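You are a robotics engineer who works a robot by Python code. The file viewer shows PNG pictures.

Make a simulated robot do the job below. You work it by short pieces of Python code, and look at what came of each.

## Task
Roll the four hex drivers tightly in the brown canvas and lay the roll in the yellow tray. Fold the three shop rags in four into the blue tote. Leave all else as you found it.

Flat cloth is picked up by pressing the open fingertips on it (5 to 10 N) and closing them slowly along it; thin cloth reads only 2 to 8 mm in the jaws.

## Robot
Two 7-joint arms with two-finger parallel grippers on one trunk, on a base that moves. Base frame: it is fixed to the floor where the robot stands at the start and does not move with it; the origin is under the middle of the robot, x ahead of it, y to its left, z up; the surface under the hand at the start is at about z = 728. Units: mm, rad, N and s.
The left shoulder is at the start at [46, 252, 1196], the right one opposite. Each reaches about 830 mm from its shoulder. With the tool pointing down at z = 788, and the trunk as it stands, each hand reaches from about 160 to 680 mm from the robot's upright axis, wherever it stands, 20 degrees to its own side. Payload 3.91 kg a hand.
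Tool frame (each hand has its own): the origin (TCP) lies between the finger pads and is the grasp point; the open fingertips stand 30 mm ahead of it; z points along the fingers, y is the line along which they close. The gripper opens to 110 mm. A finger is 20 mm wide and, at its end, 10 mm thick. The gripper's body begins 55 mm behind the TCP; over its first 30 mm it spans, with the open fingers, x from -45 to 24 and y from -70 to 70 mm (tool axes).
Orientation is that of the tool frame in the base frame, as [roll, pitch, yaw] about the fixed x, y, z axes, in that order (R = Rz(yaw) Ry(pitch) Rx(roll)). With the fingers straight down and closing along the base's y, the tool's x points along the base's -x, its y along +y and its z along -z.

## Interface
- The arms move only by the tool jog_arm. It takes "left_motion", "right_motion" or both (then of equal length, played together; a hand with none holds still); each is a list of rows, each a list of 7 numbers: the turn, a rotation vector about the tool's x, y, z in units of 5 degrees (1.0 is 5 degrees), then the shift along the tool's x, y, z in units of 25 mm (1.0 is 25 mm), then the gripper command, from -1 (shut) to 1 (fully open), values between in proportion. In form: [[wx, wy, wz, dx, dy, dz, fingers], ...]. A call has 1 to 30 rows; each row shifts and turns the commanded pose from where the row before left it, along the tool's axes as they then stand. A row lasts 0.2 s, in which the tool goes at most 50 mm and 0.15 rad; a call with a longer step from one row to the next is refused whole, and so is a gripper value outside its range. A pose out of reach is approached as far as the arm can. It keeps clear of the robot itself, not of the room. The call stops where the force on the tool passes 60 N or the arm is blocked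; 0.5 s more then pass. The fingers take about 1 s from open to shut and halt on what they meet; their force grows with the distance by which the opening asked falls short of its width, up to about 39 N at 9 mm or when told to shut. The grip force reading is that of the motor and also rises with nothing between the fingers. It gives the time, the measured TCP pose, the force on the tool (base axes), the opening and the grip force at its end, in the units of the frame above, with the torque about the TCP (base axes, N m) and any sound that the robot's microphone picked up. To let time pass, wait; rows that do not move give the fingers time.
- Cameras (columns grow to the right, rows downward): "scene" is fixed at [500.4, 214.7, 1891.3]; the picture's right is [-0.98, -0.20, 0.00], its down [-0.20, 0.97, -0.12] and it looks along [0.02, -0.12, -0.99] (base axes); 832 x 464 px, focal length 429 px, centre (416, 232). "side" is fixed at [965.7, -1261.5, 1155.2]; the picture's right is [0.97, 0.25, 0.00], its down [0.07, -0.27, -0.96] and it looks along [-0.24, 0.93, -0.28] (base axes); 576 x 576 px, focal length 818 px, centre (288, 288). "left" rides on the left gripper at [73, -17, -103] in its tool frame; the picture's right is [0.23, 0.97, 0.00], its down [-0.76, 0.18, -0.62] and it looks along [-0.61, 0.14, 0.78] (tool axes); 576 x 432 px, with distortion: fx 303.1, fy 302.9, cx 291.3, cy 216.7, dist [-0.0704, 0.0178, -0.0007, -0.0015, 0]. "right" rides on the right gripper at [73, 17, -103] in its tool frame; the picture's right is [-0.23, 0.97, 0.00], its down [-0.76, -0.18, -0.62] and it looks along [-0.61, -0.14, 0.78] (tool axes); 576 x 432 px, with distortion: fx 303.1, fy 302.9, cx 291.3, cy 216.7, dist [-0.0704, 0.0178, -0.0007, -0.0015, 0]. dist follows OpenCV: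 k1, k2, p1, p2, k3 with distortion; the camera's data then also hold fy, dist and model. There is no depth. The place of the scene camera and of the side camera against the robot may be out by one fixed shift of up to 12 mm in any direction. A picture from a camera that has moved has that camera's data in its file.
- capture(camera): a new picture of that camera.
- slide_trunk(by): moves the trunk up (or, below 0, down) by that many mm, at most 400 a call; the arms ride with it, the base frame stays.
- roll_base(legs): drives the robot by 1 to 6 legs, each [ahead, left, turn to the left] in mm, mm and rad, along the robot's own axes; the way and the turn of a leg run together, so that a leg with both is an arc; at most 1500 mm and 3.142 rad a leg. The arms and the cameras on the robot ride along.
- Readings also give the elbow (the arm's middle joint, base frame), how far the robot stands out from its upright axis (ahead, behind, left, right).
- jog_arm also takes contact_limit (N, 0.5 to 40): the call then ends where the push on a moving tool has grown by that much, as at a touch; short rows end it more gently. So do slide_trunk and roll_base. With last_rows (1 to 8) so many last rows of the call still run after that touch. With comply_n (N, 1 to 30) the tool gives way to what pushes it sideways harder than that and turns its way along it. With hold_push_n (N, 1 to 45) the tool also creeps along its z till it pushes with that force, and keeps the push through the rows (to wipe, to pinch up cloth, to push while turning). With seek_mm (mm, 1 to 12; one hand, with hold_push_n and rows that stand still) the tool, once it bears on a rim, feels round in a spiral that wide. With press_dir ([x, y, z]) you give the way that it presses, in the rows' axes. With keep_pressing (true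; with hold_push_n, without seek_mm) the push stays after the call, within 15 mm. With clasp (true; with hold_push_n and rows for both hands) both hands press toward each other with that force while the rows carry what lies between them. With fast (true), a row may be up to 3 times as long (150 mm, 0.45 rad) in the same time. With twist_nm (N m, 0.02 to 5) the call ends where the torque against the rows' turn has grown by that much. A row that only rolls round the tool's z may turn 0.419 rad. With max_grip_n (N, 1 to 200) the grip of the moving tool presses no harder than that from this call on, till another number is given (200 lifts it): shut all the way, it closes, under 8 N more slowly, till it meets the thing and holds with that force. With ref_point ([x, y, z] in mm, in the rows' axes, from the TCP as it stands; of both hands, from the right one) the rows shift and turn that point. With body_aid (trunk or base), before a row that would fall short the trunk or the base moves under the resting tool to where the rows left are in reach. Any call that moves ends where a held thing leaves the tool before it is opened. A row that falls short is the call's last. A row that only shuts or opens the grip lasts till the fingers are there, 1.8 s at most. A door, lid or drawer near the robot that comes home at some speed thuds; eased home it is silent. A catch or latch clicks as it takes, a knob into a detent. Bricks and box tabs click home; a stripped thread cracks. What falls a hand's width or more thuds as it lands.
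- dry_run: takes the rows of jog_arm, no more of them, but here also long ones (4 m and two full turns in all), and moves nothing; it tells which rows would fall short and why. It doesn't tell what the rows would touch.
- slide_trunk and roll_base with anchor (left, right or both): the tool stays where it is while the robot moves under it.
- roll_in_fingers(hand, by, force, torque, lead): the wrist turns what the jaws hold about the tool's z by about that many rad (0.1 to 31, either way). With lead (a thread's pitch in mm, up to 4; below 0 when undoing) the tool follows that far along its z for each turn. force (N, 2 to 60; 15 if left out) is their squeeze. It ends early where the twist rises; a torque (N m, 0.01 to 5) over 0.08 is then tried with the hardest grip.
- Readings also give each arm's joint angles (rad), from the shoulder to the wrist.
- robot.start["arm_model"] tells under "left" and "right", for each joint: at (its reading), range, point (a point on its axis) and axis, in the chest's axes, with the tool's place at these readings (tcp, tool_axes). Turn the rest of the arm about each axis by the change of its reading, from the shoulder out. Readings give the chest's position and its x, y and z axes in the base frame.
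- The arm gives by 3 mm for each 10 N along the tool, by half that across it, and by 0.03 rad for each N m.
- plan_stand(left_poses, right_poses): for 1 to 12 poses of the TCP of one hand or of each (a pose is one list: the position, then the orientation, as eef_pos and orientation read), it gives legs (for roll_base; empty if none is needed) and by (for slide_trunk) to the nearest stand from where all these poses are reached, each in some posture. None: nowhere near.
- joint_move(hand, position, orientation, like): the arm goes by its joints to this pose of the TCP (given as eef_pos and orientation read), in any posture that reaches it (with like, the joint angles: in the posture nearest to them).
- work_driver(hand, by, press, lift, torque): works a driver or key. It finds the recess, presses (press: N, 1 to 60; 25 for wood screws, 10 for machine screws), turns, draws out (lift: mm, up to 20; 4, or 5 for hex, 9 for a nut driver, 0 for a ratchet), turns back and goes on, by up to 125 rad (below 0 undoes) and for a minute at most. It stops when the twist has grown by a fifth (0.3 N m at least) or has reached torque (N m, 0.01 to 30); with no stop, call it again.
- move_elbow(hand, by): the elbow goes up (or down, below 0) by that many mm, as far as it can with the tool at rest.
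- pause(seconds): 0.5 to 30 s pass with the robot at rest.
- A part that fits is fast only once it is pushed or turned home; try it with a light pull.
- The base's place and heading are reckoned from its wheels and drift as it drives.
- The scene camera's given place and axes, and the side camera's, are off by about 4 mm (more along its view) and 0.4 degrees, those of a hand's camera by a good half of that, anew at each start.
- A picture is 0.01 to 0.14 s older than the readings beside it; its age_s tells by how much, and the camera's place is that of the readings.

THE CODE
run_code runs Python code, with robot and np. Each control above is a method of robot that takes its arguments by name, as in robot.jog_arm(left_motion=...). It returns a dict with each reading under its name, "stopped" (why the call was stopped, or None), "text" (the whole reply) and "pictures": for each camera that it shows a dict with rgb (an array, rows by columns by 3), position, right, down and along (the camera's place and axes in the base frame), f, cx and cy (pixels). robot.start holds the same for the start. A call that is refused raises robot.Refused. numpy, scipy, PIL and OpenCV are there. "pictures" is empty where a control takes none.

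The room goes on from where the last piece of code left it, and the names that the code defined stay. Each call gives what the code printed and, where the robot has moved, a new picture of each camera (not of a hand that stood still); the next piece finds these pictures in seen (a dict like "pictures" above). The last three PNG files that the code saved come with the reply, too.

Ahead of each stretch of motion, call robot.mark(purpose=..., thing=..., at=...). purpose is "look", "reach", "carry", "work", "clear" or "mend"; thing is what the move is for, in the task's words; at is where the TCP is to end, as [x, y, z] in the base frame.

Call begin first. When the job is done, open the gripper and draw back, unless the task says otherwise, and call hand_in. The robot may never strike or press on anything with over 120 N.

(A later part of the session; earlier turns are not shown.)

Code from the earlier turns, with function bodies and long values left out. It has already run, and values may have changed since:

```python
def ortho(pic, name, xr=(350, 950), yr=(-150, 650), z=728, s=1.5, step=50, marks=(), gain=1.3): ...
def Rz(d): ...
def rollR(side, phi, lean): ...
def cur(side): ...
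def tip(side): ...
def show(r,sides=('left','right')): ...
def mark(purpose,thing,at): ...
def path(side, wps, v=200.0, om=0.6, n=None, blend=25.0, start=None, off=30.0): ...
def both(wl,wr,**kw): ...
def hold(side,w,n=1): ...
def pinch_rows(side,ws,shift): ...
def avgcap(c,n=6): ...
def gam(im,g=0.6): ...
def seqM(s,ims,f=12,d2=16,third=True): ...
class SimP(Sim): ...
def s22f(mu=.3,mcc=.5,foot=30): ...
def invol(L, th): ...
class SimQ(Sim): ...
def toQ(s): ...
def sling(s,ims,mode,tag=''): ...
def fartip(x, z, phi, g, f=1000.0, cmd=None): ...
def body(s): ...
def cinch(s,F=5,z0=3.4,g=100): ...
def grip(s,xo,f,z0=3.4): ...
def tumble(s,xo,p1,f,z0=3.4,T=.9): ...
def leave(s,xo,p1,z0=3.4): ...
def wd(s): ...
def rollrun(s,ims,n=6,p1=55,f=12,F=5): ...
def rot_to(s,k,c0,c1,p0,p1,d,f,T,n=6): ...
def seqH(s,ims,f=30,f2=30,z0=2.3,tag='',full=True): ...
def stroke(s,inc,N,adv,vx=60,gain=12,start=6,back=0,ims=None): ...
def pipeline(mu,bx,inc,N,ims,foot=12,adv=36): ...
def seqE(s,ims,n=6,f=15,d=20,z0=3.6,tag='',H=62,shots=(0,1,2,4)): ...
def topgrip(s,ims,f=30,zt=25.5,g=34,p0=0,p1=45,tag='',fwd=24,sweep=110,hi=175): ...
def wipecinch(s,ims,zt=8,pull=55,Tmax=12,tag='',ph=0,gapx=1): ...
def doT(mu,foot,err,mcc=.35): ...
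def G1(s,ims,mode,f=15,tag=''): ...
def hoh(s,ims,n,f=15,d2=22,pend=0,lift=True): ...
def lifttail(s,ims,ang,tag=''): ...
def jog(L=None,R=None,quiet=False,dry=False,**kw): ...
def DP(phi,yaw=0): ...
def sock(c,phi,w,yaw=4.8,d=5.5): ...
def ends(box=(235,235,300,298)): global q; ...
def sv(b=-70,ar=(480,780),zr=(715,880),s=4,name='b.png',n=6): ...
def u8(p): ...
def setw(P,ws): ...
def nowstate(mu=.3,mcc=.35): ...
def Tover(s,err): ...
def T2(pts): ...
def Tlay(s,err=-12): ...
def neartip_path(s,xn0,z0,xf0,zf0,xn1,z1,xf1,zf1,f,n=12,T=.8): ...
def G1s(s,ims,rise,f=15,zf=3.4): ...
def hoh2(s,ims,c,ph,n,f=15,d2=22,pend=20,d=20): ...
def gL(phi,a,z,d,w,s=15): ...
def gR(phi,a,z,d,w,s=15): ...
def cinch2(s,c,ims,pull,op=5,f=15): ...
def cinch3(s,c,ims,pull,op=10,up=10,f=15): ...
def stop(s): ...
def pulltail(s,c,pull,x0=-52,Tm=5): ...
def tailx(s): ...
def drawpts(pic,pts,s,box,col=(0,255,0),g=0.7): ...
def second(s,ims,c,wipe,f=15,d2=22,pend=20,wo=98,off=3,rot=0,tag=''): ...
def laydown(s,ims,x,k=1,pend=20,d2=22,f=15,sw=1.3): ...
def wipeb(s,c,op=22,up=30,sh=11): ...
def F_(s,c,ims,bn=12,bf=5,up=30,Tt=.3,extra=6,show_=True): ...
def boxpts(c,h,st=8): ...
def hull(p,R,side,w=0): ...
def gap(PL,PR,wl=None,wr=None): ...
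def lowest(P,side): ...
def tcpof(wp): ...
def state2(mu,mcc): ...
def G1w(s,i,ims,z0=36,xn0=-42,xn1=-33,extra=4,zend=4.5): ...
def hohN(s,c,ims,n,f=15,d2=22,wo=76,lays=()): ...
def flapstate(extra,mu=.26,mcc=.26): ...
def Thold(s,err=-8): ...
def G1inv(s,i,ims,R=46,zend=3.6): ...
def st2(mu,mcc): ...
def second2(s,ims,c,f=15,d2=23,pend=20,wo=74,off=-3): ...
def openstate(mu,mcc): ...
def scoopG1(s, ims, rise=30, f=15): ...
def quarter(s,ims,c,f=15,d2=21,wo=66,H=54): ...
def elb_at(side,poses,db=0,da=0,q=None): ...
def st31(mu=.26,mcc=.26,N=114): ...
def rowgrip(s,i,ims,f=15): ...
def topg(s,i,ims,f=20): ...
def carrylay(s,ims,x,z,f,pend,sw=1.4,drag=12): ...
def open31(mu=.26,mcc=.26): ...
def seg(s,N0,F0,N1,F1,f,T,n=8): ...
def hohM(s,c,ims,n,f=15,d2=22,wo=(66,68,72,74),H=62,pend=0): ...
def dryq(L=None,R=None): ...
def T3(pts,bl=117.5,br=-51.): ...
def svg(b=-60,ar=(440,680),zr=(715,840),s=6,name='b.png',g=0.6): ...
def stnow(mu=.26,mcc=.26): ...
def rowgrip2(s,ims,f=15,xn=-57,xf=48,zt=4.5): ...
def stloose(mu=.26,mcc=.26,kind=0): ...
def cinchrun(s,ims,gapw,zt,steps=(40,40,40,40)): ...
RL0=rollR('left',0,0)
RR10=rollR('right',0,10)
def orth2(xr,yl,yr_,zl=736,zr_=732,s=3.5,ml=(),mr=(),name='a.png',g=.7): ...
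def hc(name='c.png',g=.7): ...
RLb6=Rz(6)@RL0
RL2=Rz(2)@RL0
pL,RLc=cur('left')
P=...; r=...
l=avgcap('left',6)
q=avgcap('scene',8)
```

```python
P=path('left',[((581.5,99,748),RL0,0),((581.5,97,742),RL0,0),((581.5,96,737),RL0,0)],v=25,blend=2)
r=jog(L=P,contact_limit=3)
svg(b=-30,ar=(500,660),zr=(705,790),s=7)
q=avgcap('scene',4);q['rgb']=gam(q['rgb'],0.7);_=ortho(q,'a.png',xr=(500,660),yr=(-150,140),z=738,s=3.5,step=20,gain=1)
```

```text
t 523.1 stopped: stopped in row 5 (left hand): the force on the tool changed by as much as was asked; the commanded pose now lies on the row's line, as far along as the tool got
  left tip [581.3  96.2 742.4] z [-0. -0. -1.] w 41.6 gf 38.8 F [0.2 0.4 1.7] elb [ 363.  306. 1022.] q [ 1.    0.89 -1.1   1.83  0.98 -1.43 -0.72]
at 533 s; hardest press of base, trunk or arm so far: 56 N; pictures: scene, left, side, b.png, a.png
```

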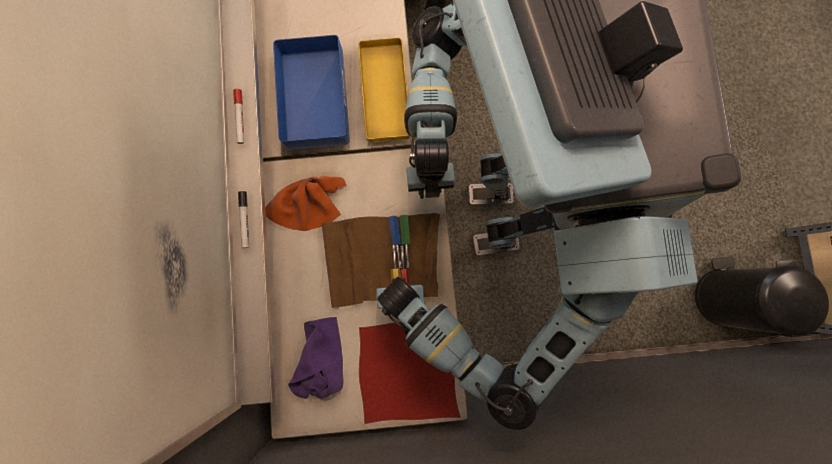

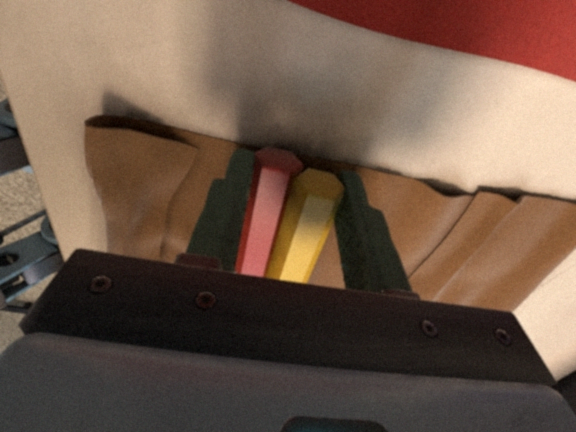

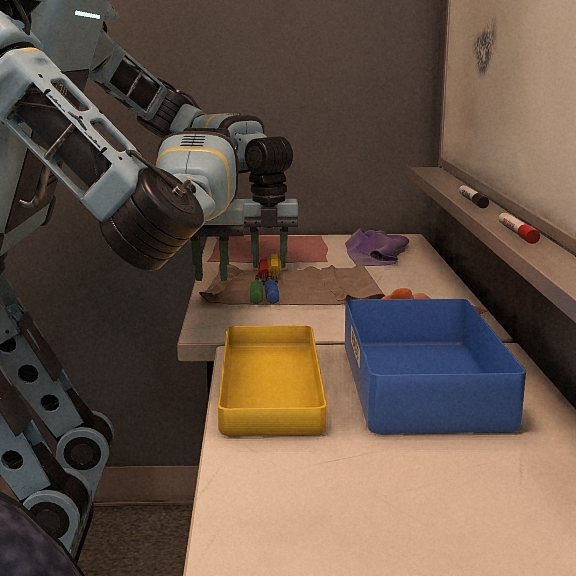

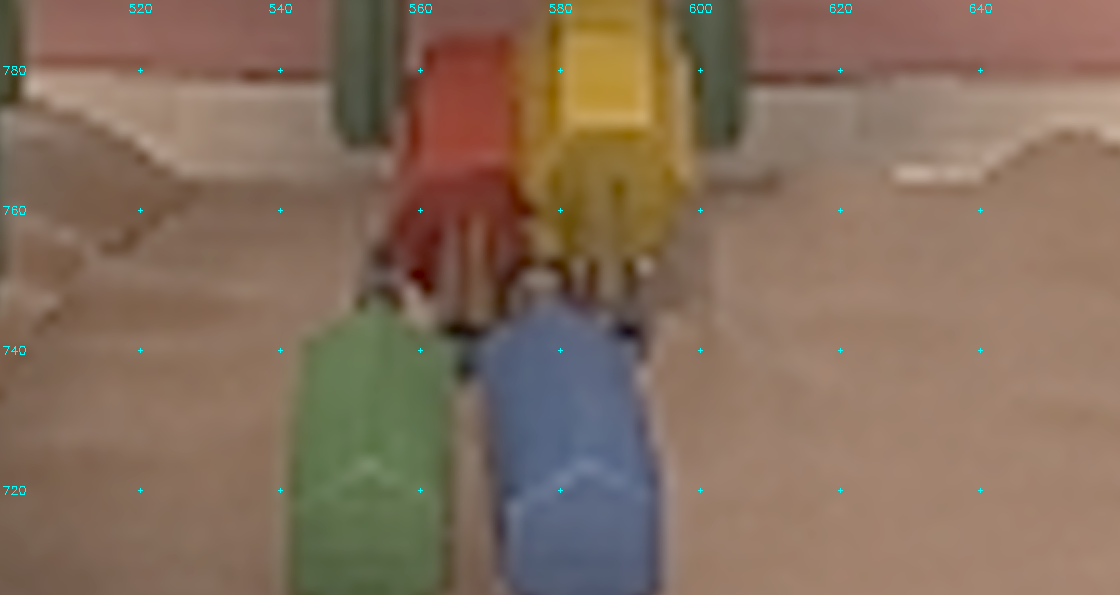

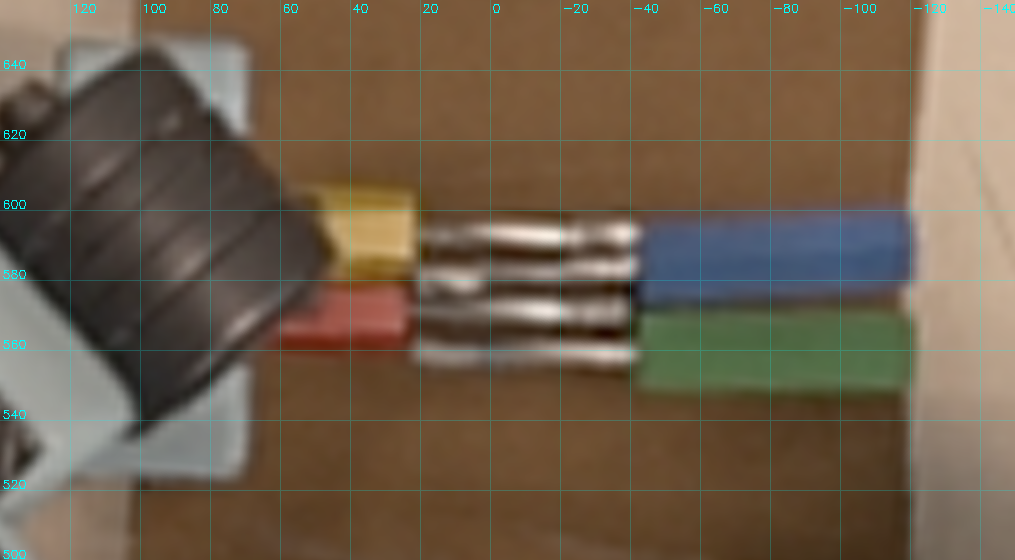

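```python
mark('clear','red and yellow hex drivers',(582,96,790))
pL,RLc=cur('left')
r=jog(L=[(pL+[0.5,0,-1.5],RLc,47),(pL+[1,0,-2.],RLc,52),(pL+[1,0,-2.],RLc,58)],quiet=True)
mark('reach','brown canvas',(492,72,800))
wl=[((582,95,772),RL0,58),((520,80,782),RL0,36),((492,72,770),RL0,32)]
wr=[((478,-92,768),RR10,32)]
PL,PR=both(wl,wr,v=120,blend=12)
txt=dryq(PL,PR);print(txt,gap(PL,PR));assert txt.startswith('every')
r=jog(L=PL,R=PR)
orth2((440,630),(0,130),(-150,-20),zl=742,zr_=738,s=4,name='c.png')
svg(b=-120,ar=(440,660),zr=(715,800),s=6)
q=avgcap('scene',6);q['rgb']=gam(q['rgb'],0.7);_=ortho(q,'a.png',xr=(440,720),yr=(-150,140),z=738,s=2.5,step=20,gain=1)
```

```text
every row is in reach [176. 163. 147. 131. 114.  98.  90.]
t 536.9 stopped: None
  left tip [492.1  71.8 770. ] z [ 0.  0. -1.] w 31.7 gf 0.0 F [ 0.5  1.  -0.1] elb [ 329.  330. 1031.] q [ 0.9   1.01 -1.12  2.2   0.9  -1.5  -0.48]
  right tip [477.8 -91.9 768.3] z [-0.    0.17 -0.99] w 33.0 gf 0.0 F [-0.   0.2  0.4] elb [ 440. -434.  950.] q [ 1.08  0.07 -1.4   1.74  0.76 -1.58 -0.06]
at 537 s; hardest press of base, trunk or arm so far: 56 N; pictures: scene, right, left, side, c.png, b.png, a.png
```

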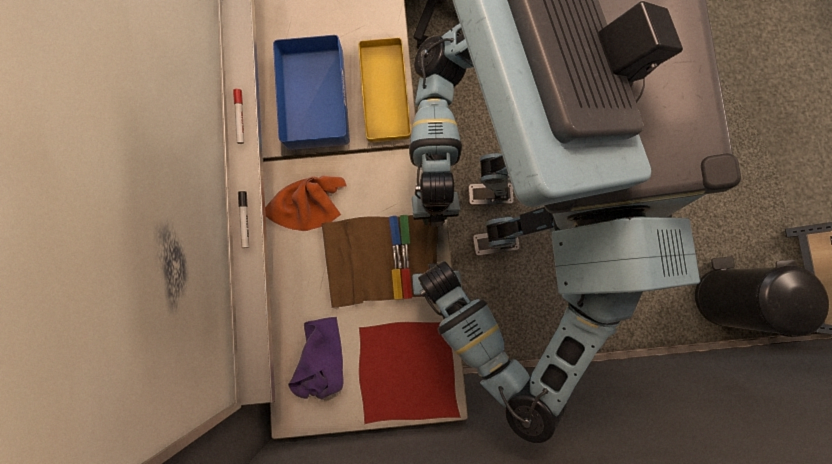

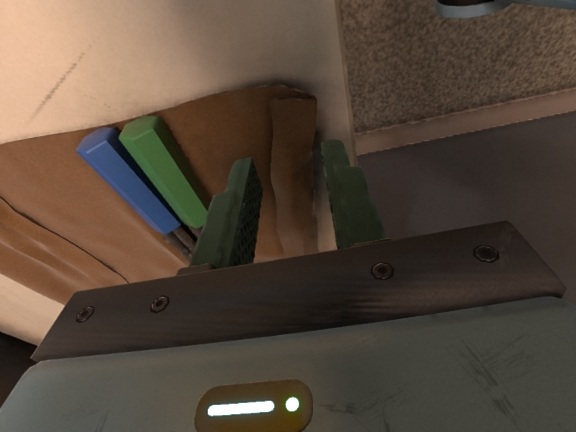

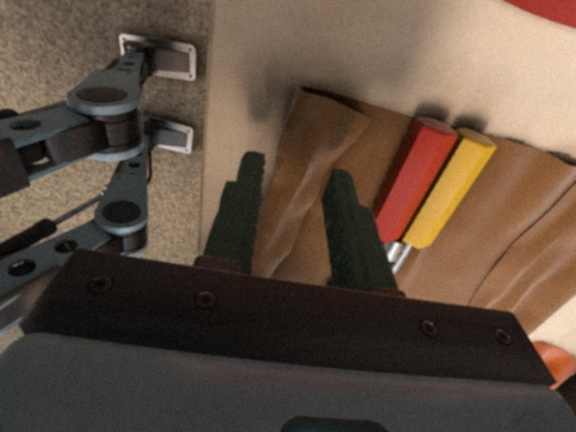

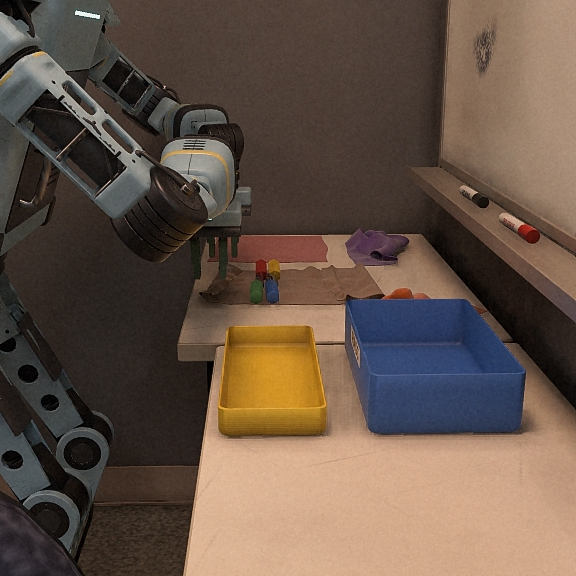

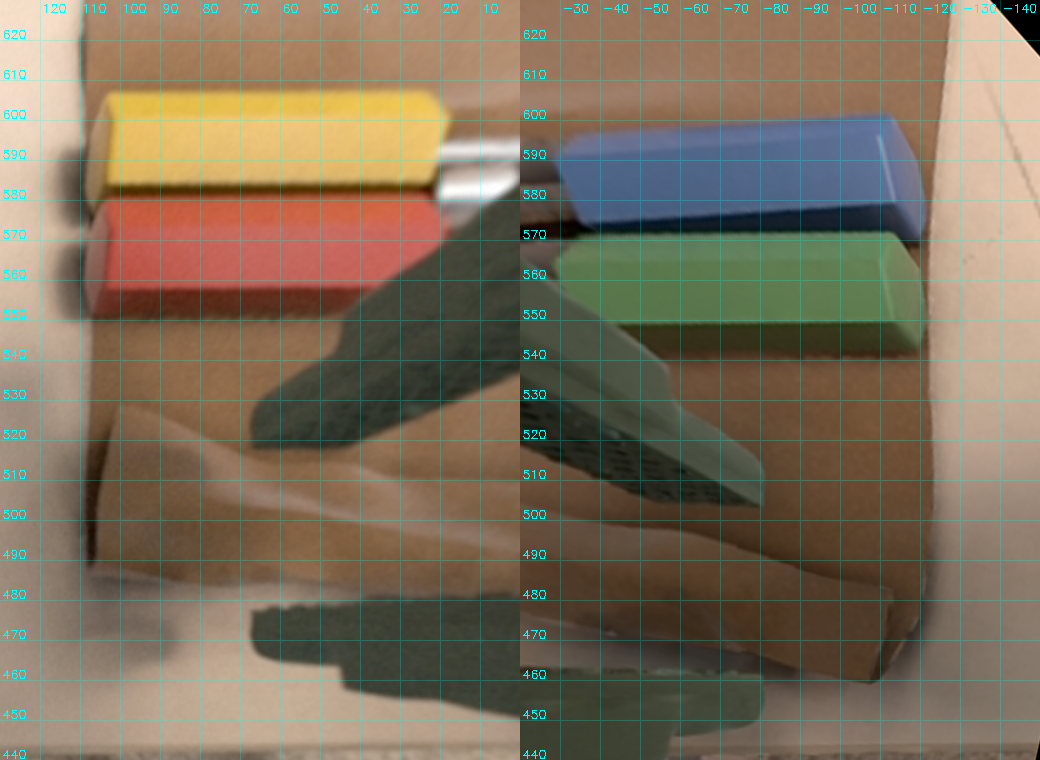

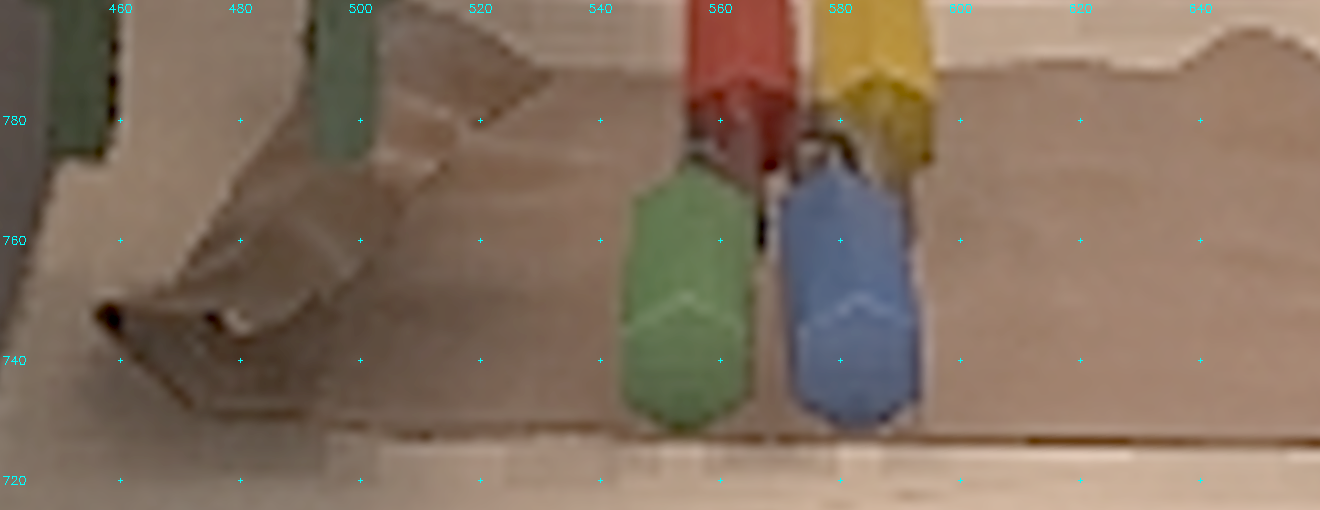

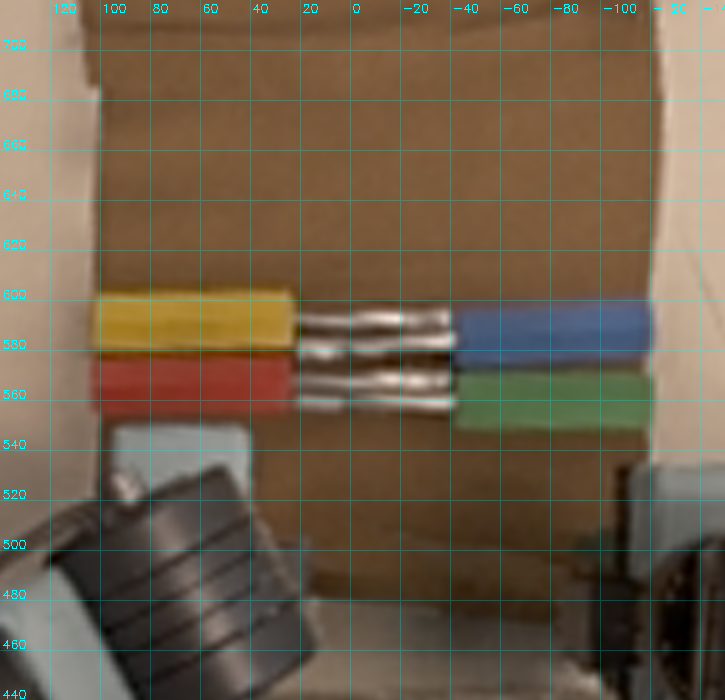

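```python
mark('work','brown canvas',(493,72,768))
PL,PR=both([((493,72,737.5),RL0,30)],[((475,-88,733),RR10,32)],v=70)
r=jog(L=setw(PL,30),R=setw(PR,32),quiet=True)
r=jog(L=pinch_rows('left',[16,0],0),R=pinch_rows('right',[16,0],0),max_grip_n=200)
hc()
```

```text
t 543.8 stopped: None
  left tip [492.4  72.5 737.5] z [-0.  0. -1.] w 7.5 gf 7.4 F [ 0.5  0.5 -0.1] elb [ 326.  324. 1020.] q [ 0.86  0.98 -1.14  2.11  0.85 -1.44 -0.52]
  right tip [475.4 -88.4 732.8] z [ 0.    0.18 -0.98] w 2.3 gf 39.1 F [-0.2  0.5  1. ] elb [ 429. -433.  940.] q [ 1.04  0.07 -1.44  1.66  0.7  -1.5  -0.09]
at 544 s; hardest press of base, trunk or arm so far: 56 N; pictures: scene, right, left, side, c.png
```

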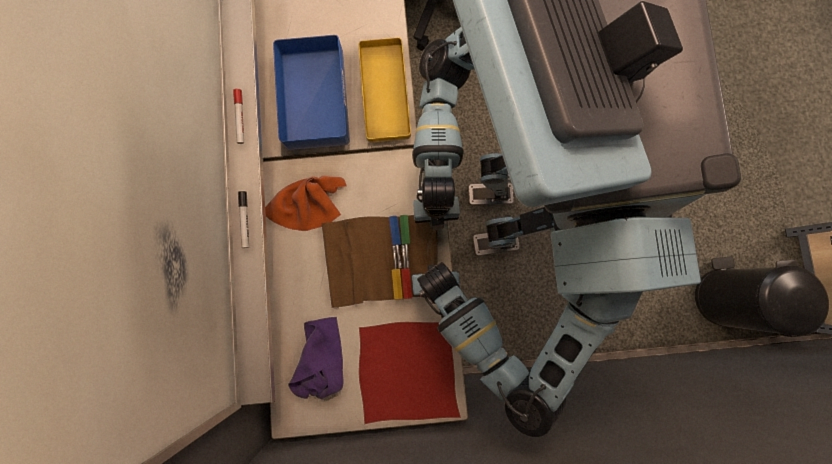

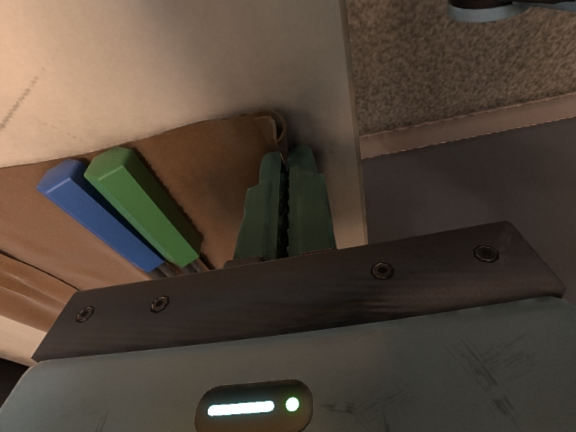

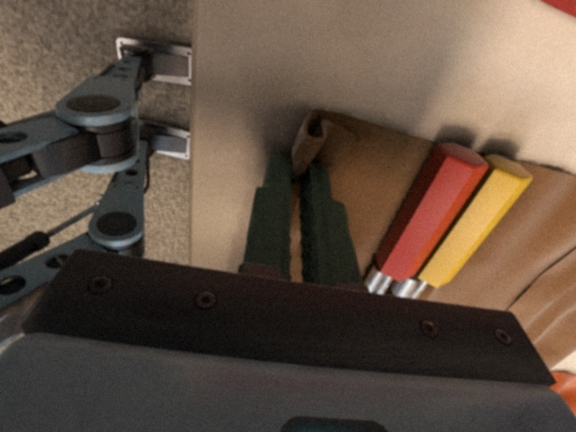

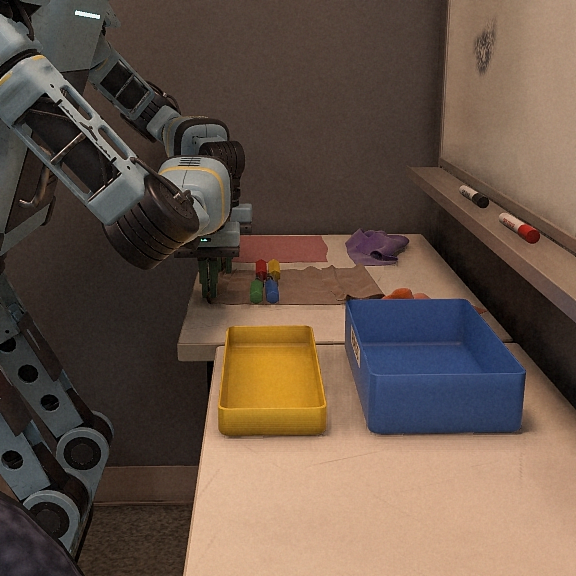

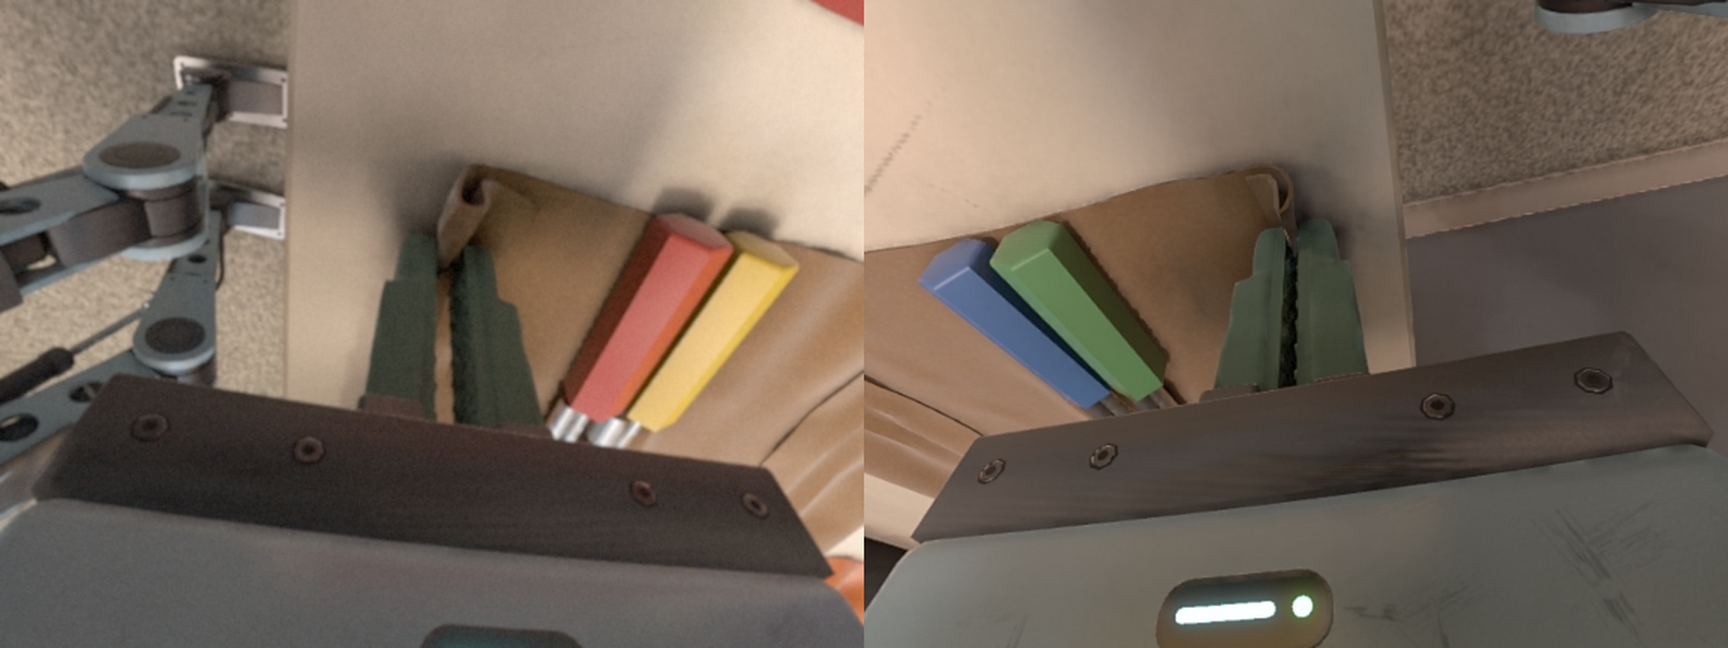

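```python
mark('work','brown canvas',(605,72,792))
wl=[((512,72,768),RL0,0),((555,72,775),rollR('left',8,0),0),((597,72,765),rollR('left',15,0),0)]
wr=[((502,-88,764),RR10,0),((552,-88,771),rollR('right',8,11),0),((599,-88,760),rollR('right',15,12),0)]
PL,PR=both(wl,wr,v=70,blend=12)
txt=dryq(PL,PR);print(txt);assert txt.startswith('every')
r=jog(L=hold('left',0,1)+PL,R=hold('right',0,1)+PR,max_grip_n=200)
svg(b=-120,ar=(500,680),zr=(715,810),s=7)
hc()
```

```text
every row is in reach
t 546.9 stopped: None
  left tip [597.5  71.8 765.6] z [-0.26  0.   -0.97] w 7.3 gf 7.0 F [0.7 0.5 0. ] elb [ 413.  261. 1015.] q [ 1.14  0.71 -1.08  1.59  1.18 -1.69 -0.82]
  right tip [598.7 -88.5 759.9] z [-0.25  0.2  -0.95] w 2.3 gf 38.8 F [-0.4  0.6  0.6] elb [ 475. -383.  994.] q [ 1.23 -0.09 -1.18  1.06  1.09 -1.52 -0.54]
at 547 s; hardest press of base, trunk or arm so far: 56 N; pictures: scene, right, left, side, b.png, c.png
```

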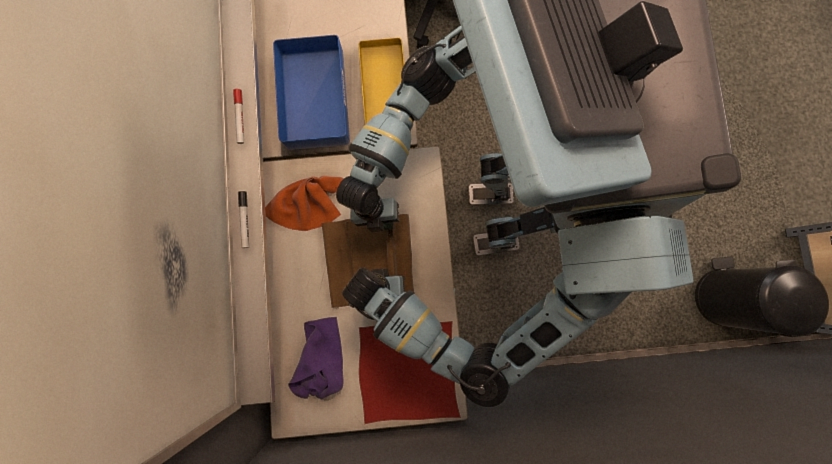

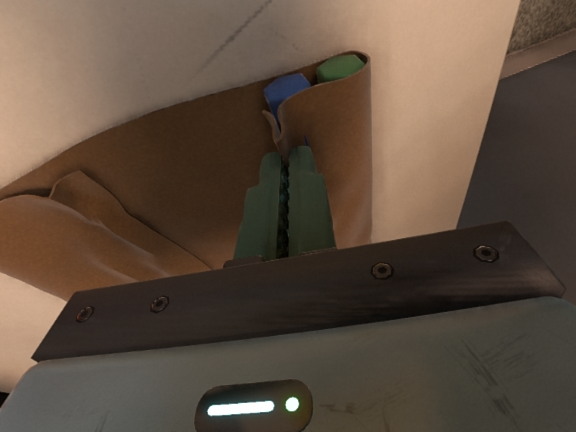

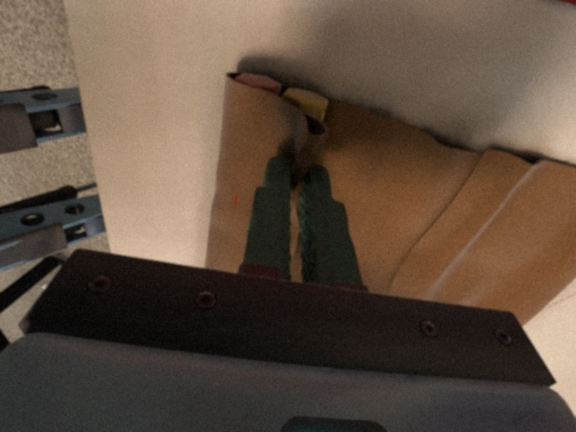

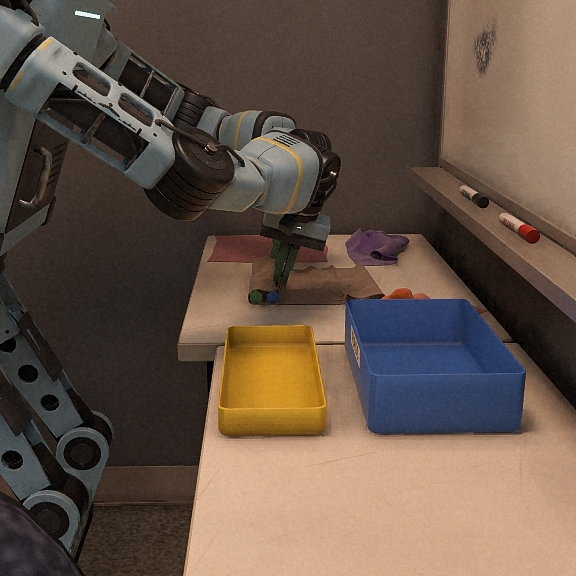

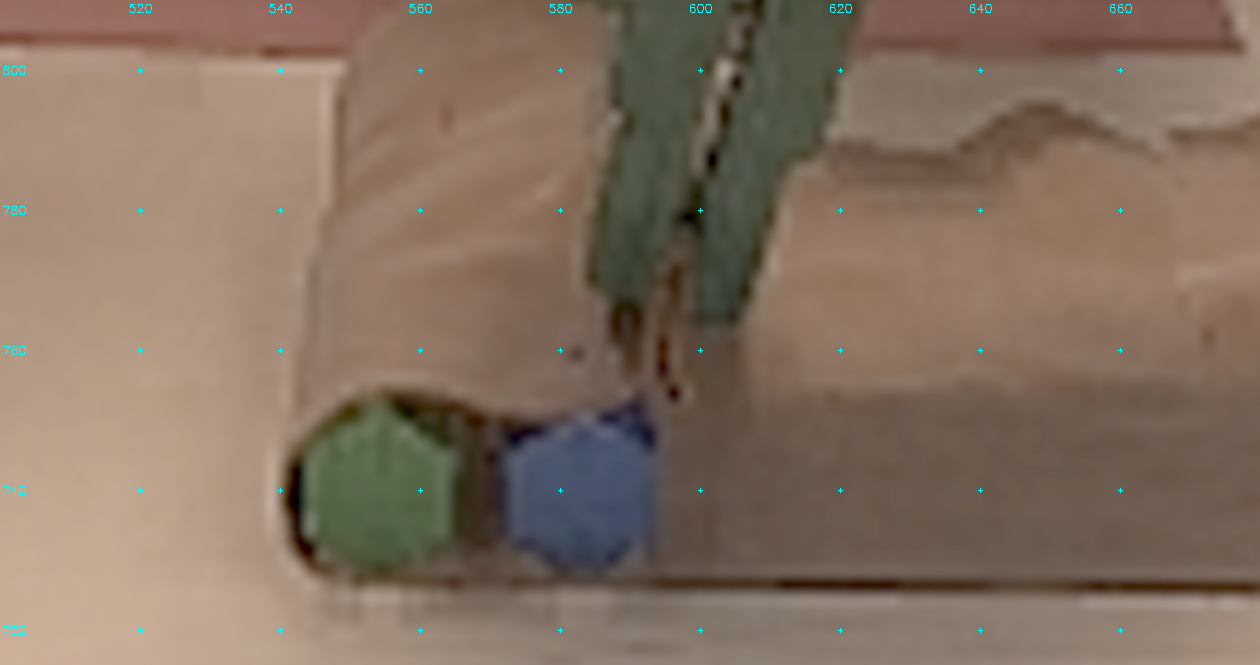

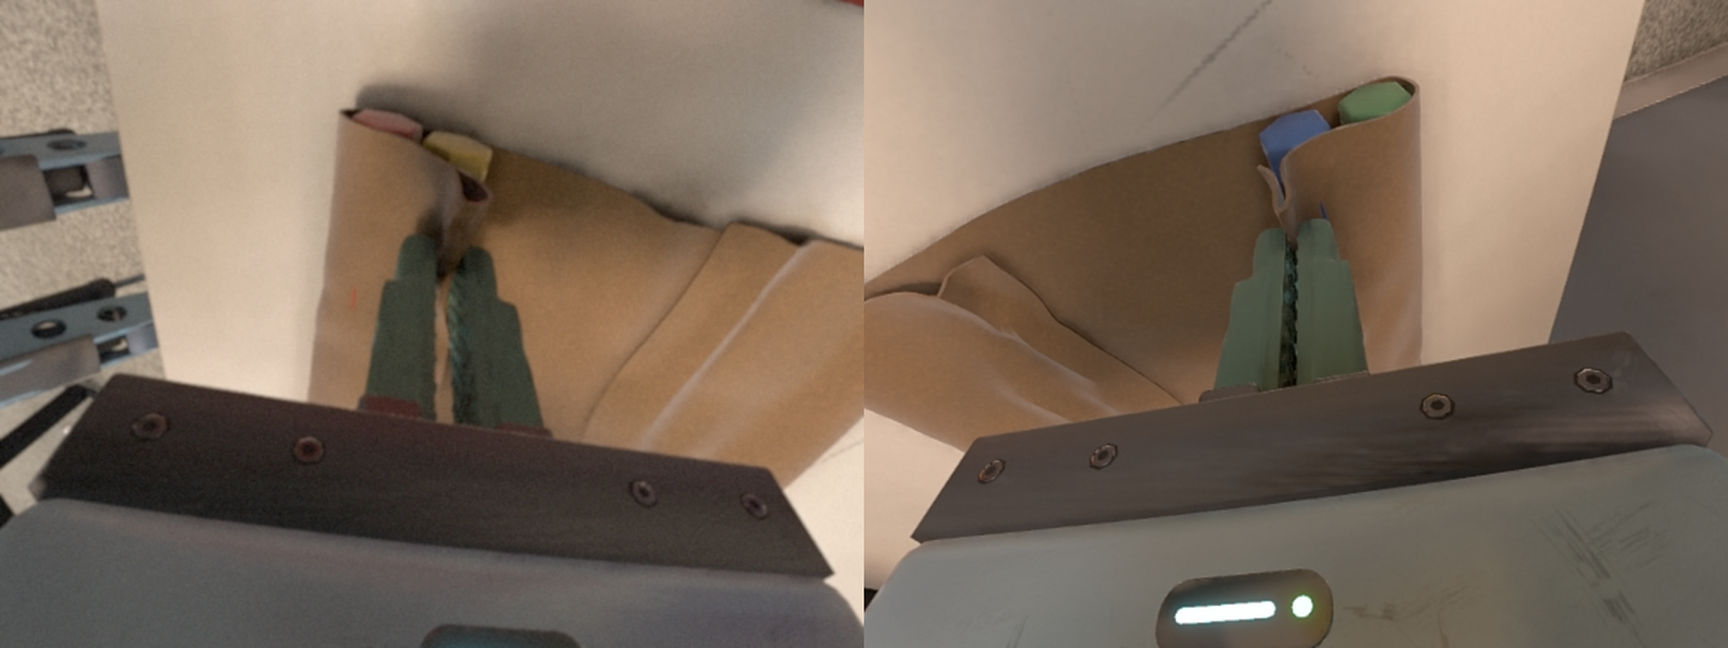

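```python
mark('clear','brown canvas',(607,72,800))
pL,RLc=cur('left');pR,RRc=cur('right')
r=jog(L=[(pL+[3,0,0],RLc,22),(pL+[5,0,1],RLc,22)],R=[(pR+[3,0,0],RRc,22),(pR+[5,0,1],RRc,22)],quiet=True)
mark('reach','brown canvas',(702,80,790))
RR18=rollR('right',0,18)
wl=[((612,72,792),rollR('left',10,0),26),((690,79,782),RL0,26),((702,80,762),RL0,26)]
wr=[((613,-88,788),rollR('right',9,13),26),((702,-90,778),RR18,26),((714,-90,758),RR18,26)]
PL,PR=both(wl,wr,v=120,blend=12)
txt=dryq(PL,PR);print(txt);assert txt.startswith('every')
r=jog(L=setw(PL,26),R=setw(PR,26))
orth2((600,800),(10,140),(-150,-20),zl=738,zr_=733,s=4,name='c.png',ml=[(689,80),(715,80)],mr=[(701,-90),(727,-90)])
svg(b=-120,ar=(500,720),zr=(715,810),s=6)
q=avgcap('scene',6);q['rgb']=gam(q['rgb'],0.7);_=ortho(q,'a.png',xr=(520,700),yr=(-150,140),z=745,s=2.5,step=20,gain=1)
```

```text
every row is in reach
t 549.7 stopped: None
  left tip [702.2  80.7 761.7] z [-0.01 -0.   -1.  ] w 26.5 gf 0.2 F [ 0.5  0.8 -0.4] elb [ 441.  238. 1023.] q [ 1.22  0.63 -1.09  1.36  1.03 -1.49 -0.95]
  right tip [714.3 -90.4 758.1] z [-0.    0.31 -0.95] w 26.3 gf 0.0 F [-0.4  0.2  0.4] elb [ 490. -363. 1023.] q [ 1.32 -0.15 -1.12  0.74  1.02 -1.23 -0.82]
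at 550 s; hardest press of base, trunk or arm so far: 56 N; pictures: scene, right, left, side, c.png, b.png, a.png
```

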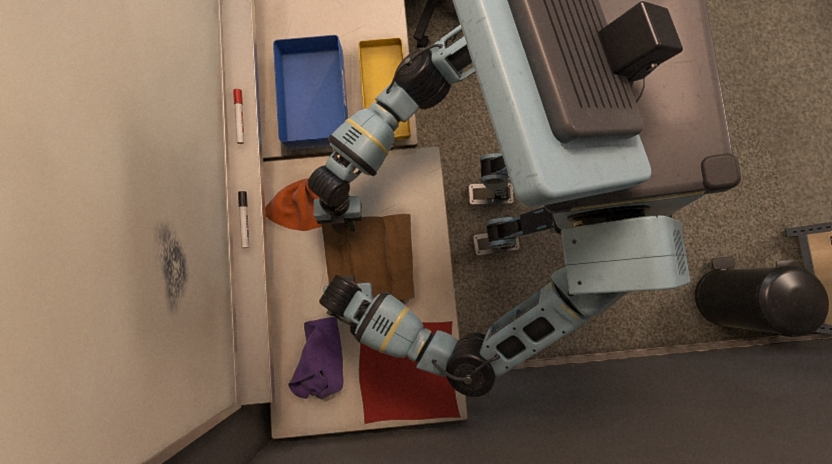

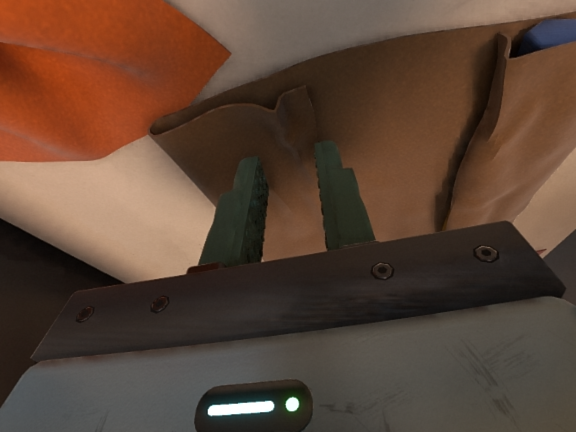

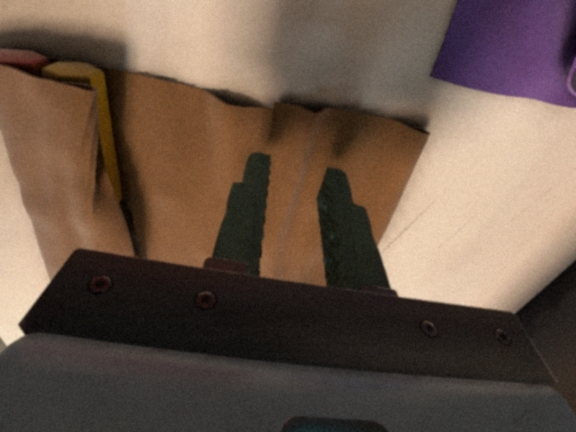

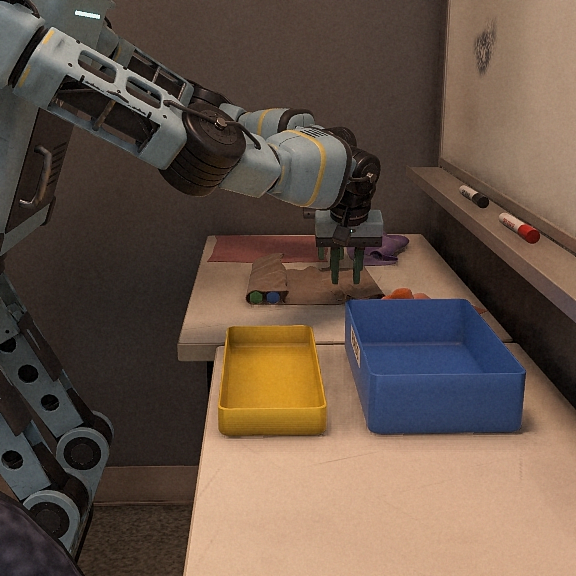

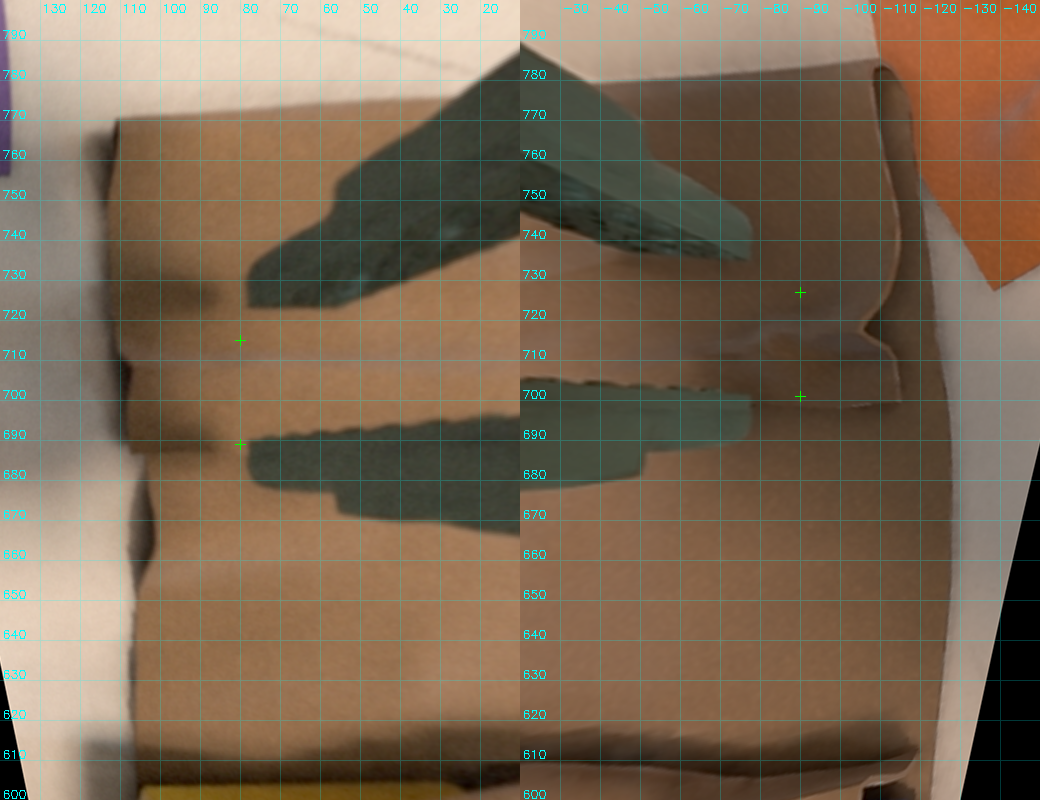

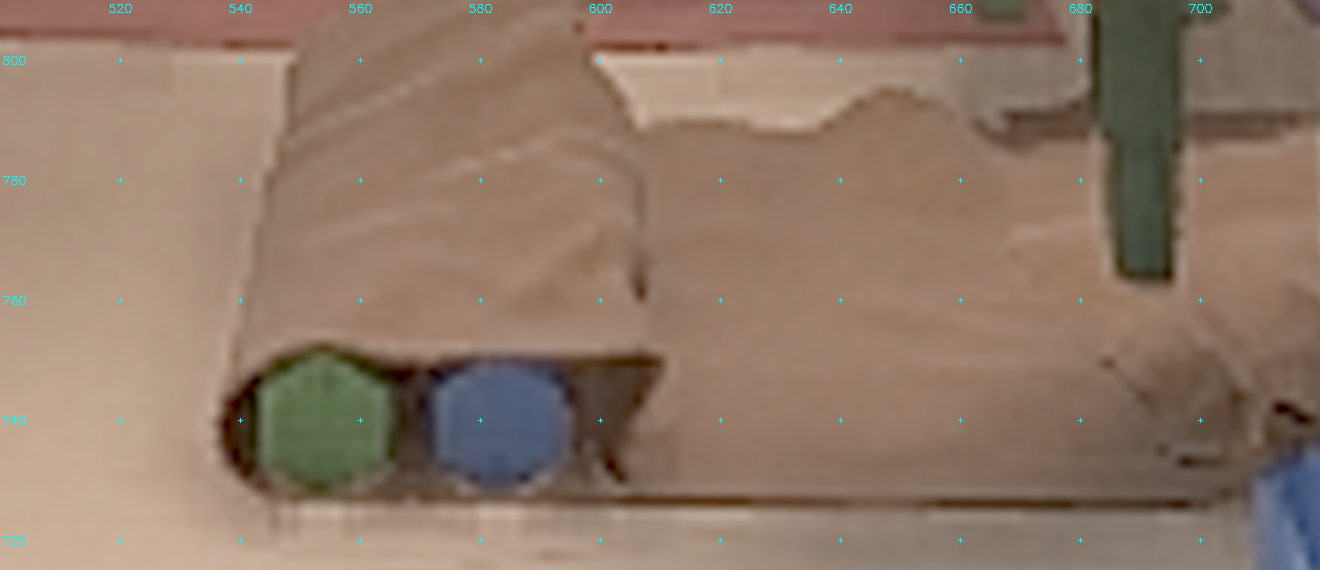

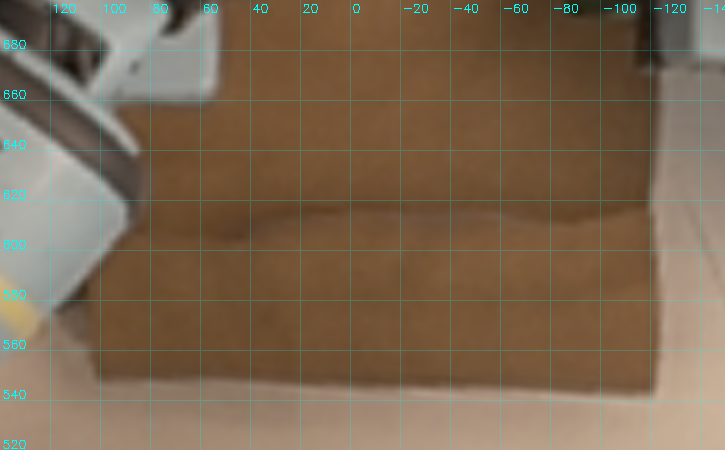

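```python
mark('work','brown canvas',(706,80,763))
RR20=rollR('right',0,20)
PL,PR=both([((706,80,738),RL0,26)],[((717,-92,735.5),RR20,26)],v=70)
txt=dryq(PL,PR);print(txt);assert txt.startswith('every')
r=jog(L=setw(PL,26),R=setw(PR,26),quiet=True)
r=jog(L=pinch_rows('left',[26,26,22,18,14,0,0],0),R=pinch_rows('right',[26,26,22,18,14,0,0],0),hold_push_n=7)
```

```text
every row is in reach
t 557.4 stopped: None
  left tip [705.5  79.4 733.7] z [ 0.01  0.   -1.  ] w 3.1 gf 38.6 F [-0.1  0.4  7.1] elb [ 441.  226. 1013.] q [ 1.2   0.59 -1.1   1.28  1.   -1.42 -0.98]
  right tip [716.9 -88.6 730.4] z [ 0.    0.34 -0.94] w 3.9 gf 6.0 F [0.2 0.5 7.1] elb [ 483. -346. 1021.] q [ 1.3  -0.21 -1.09  0.59  1.03 -1.14 -0.93]
at 557 s; hardest press of base, trunk or arm so far: 56 N; pictures: scene, right, left, side
```

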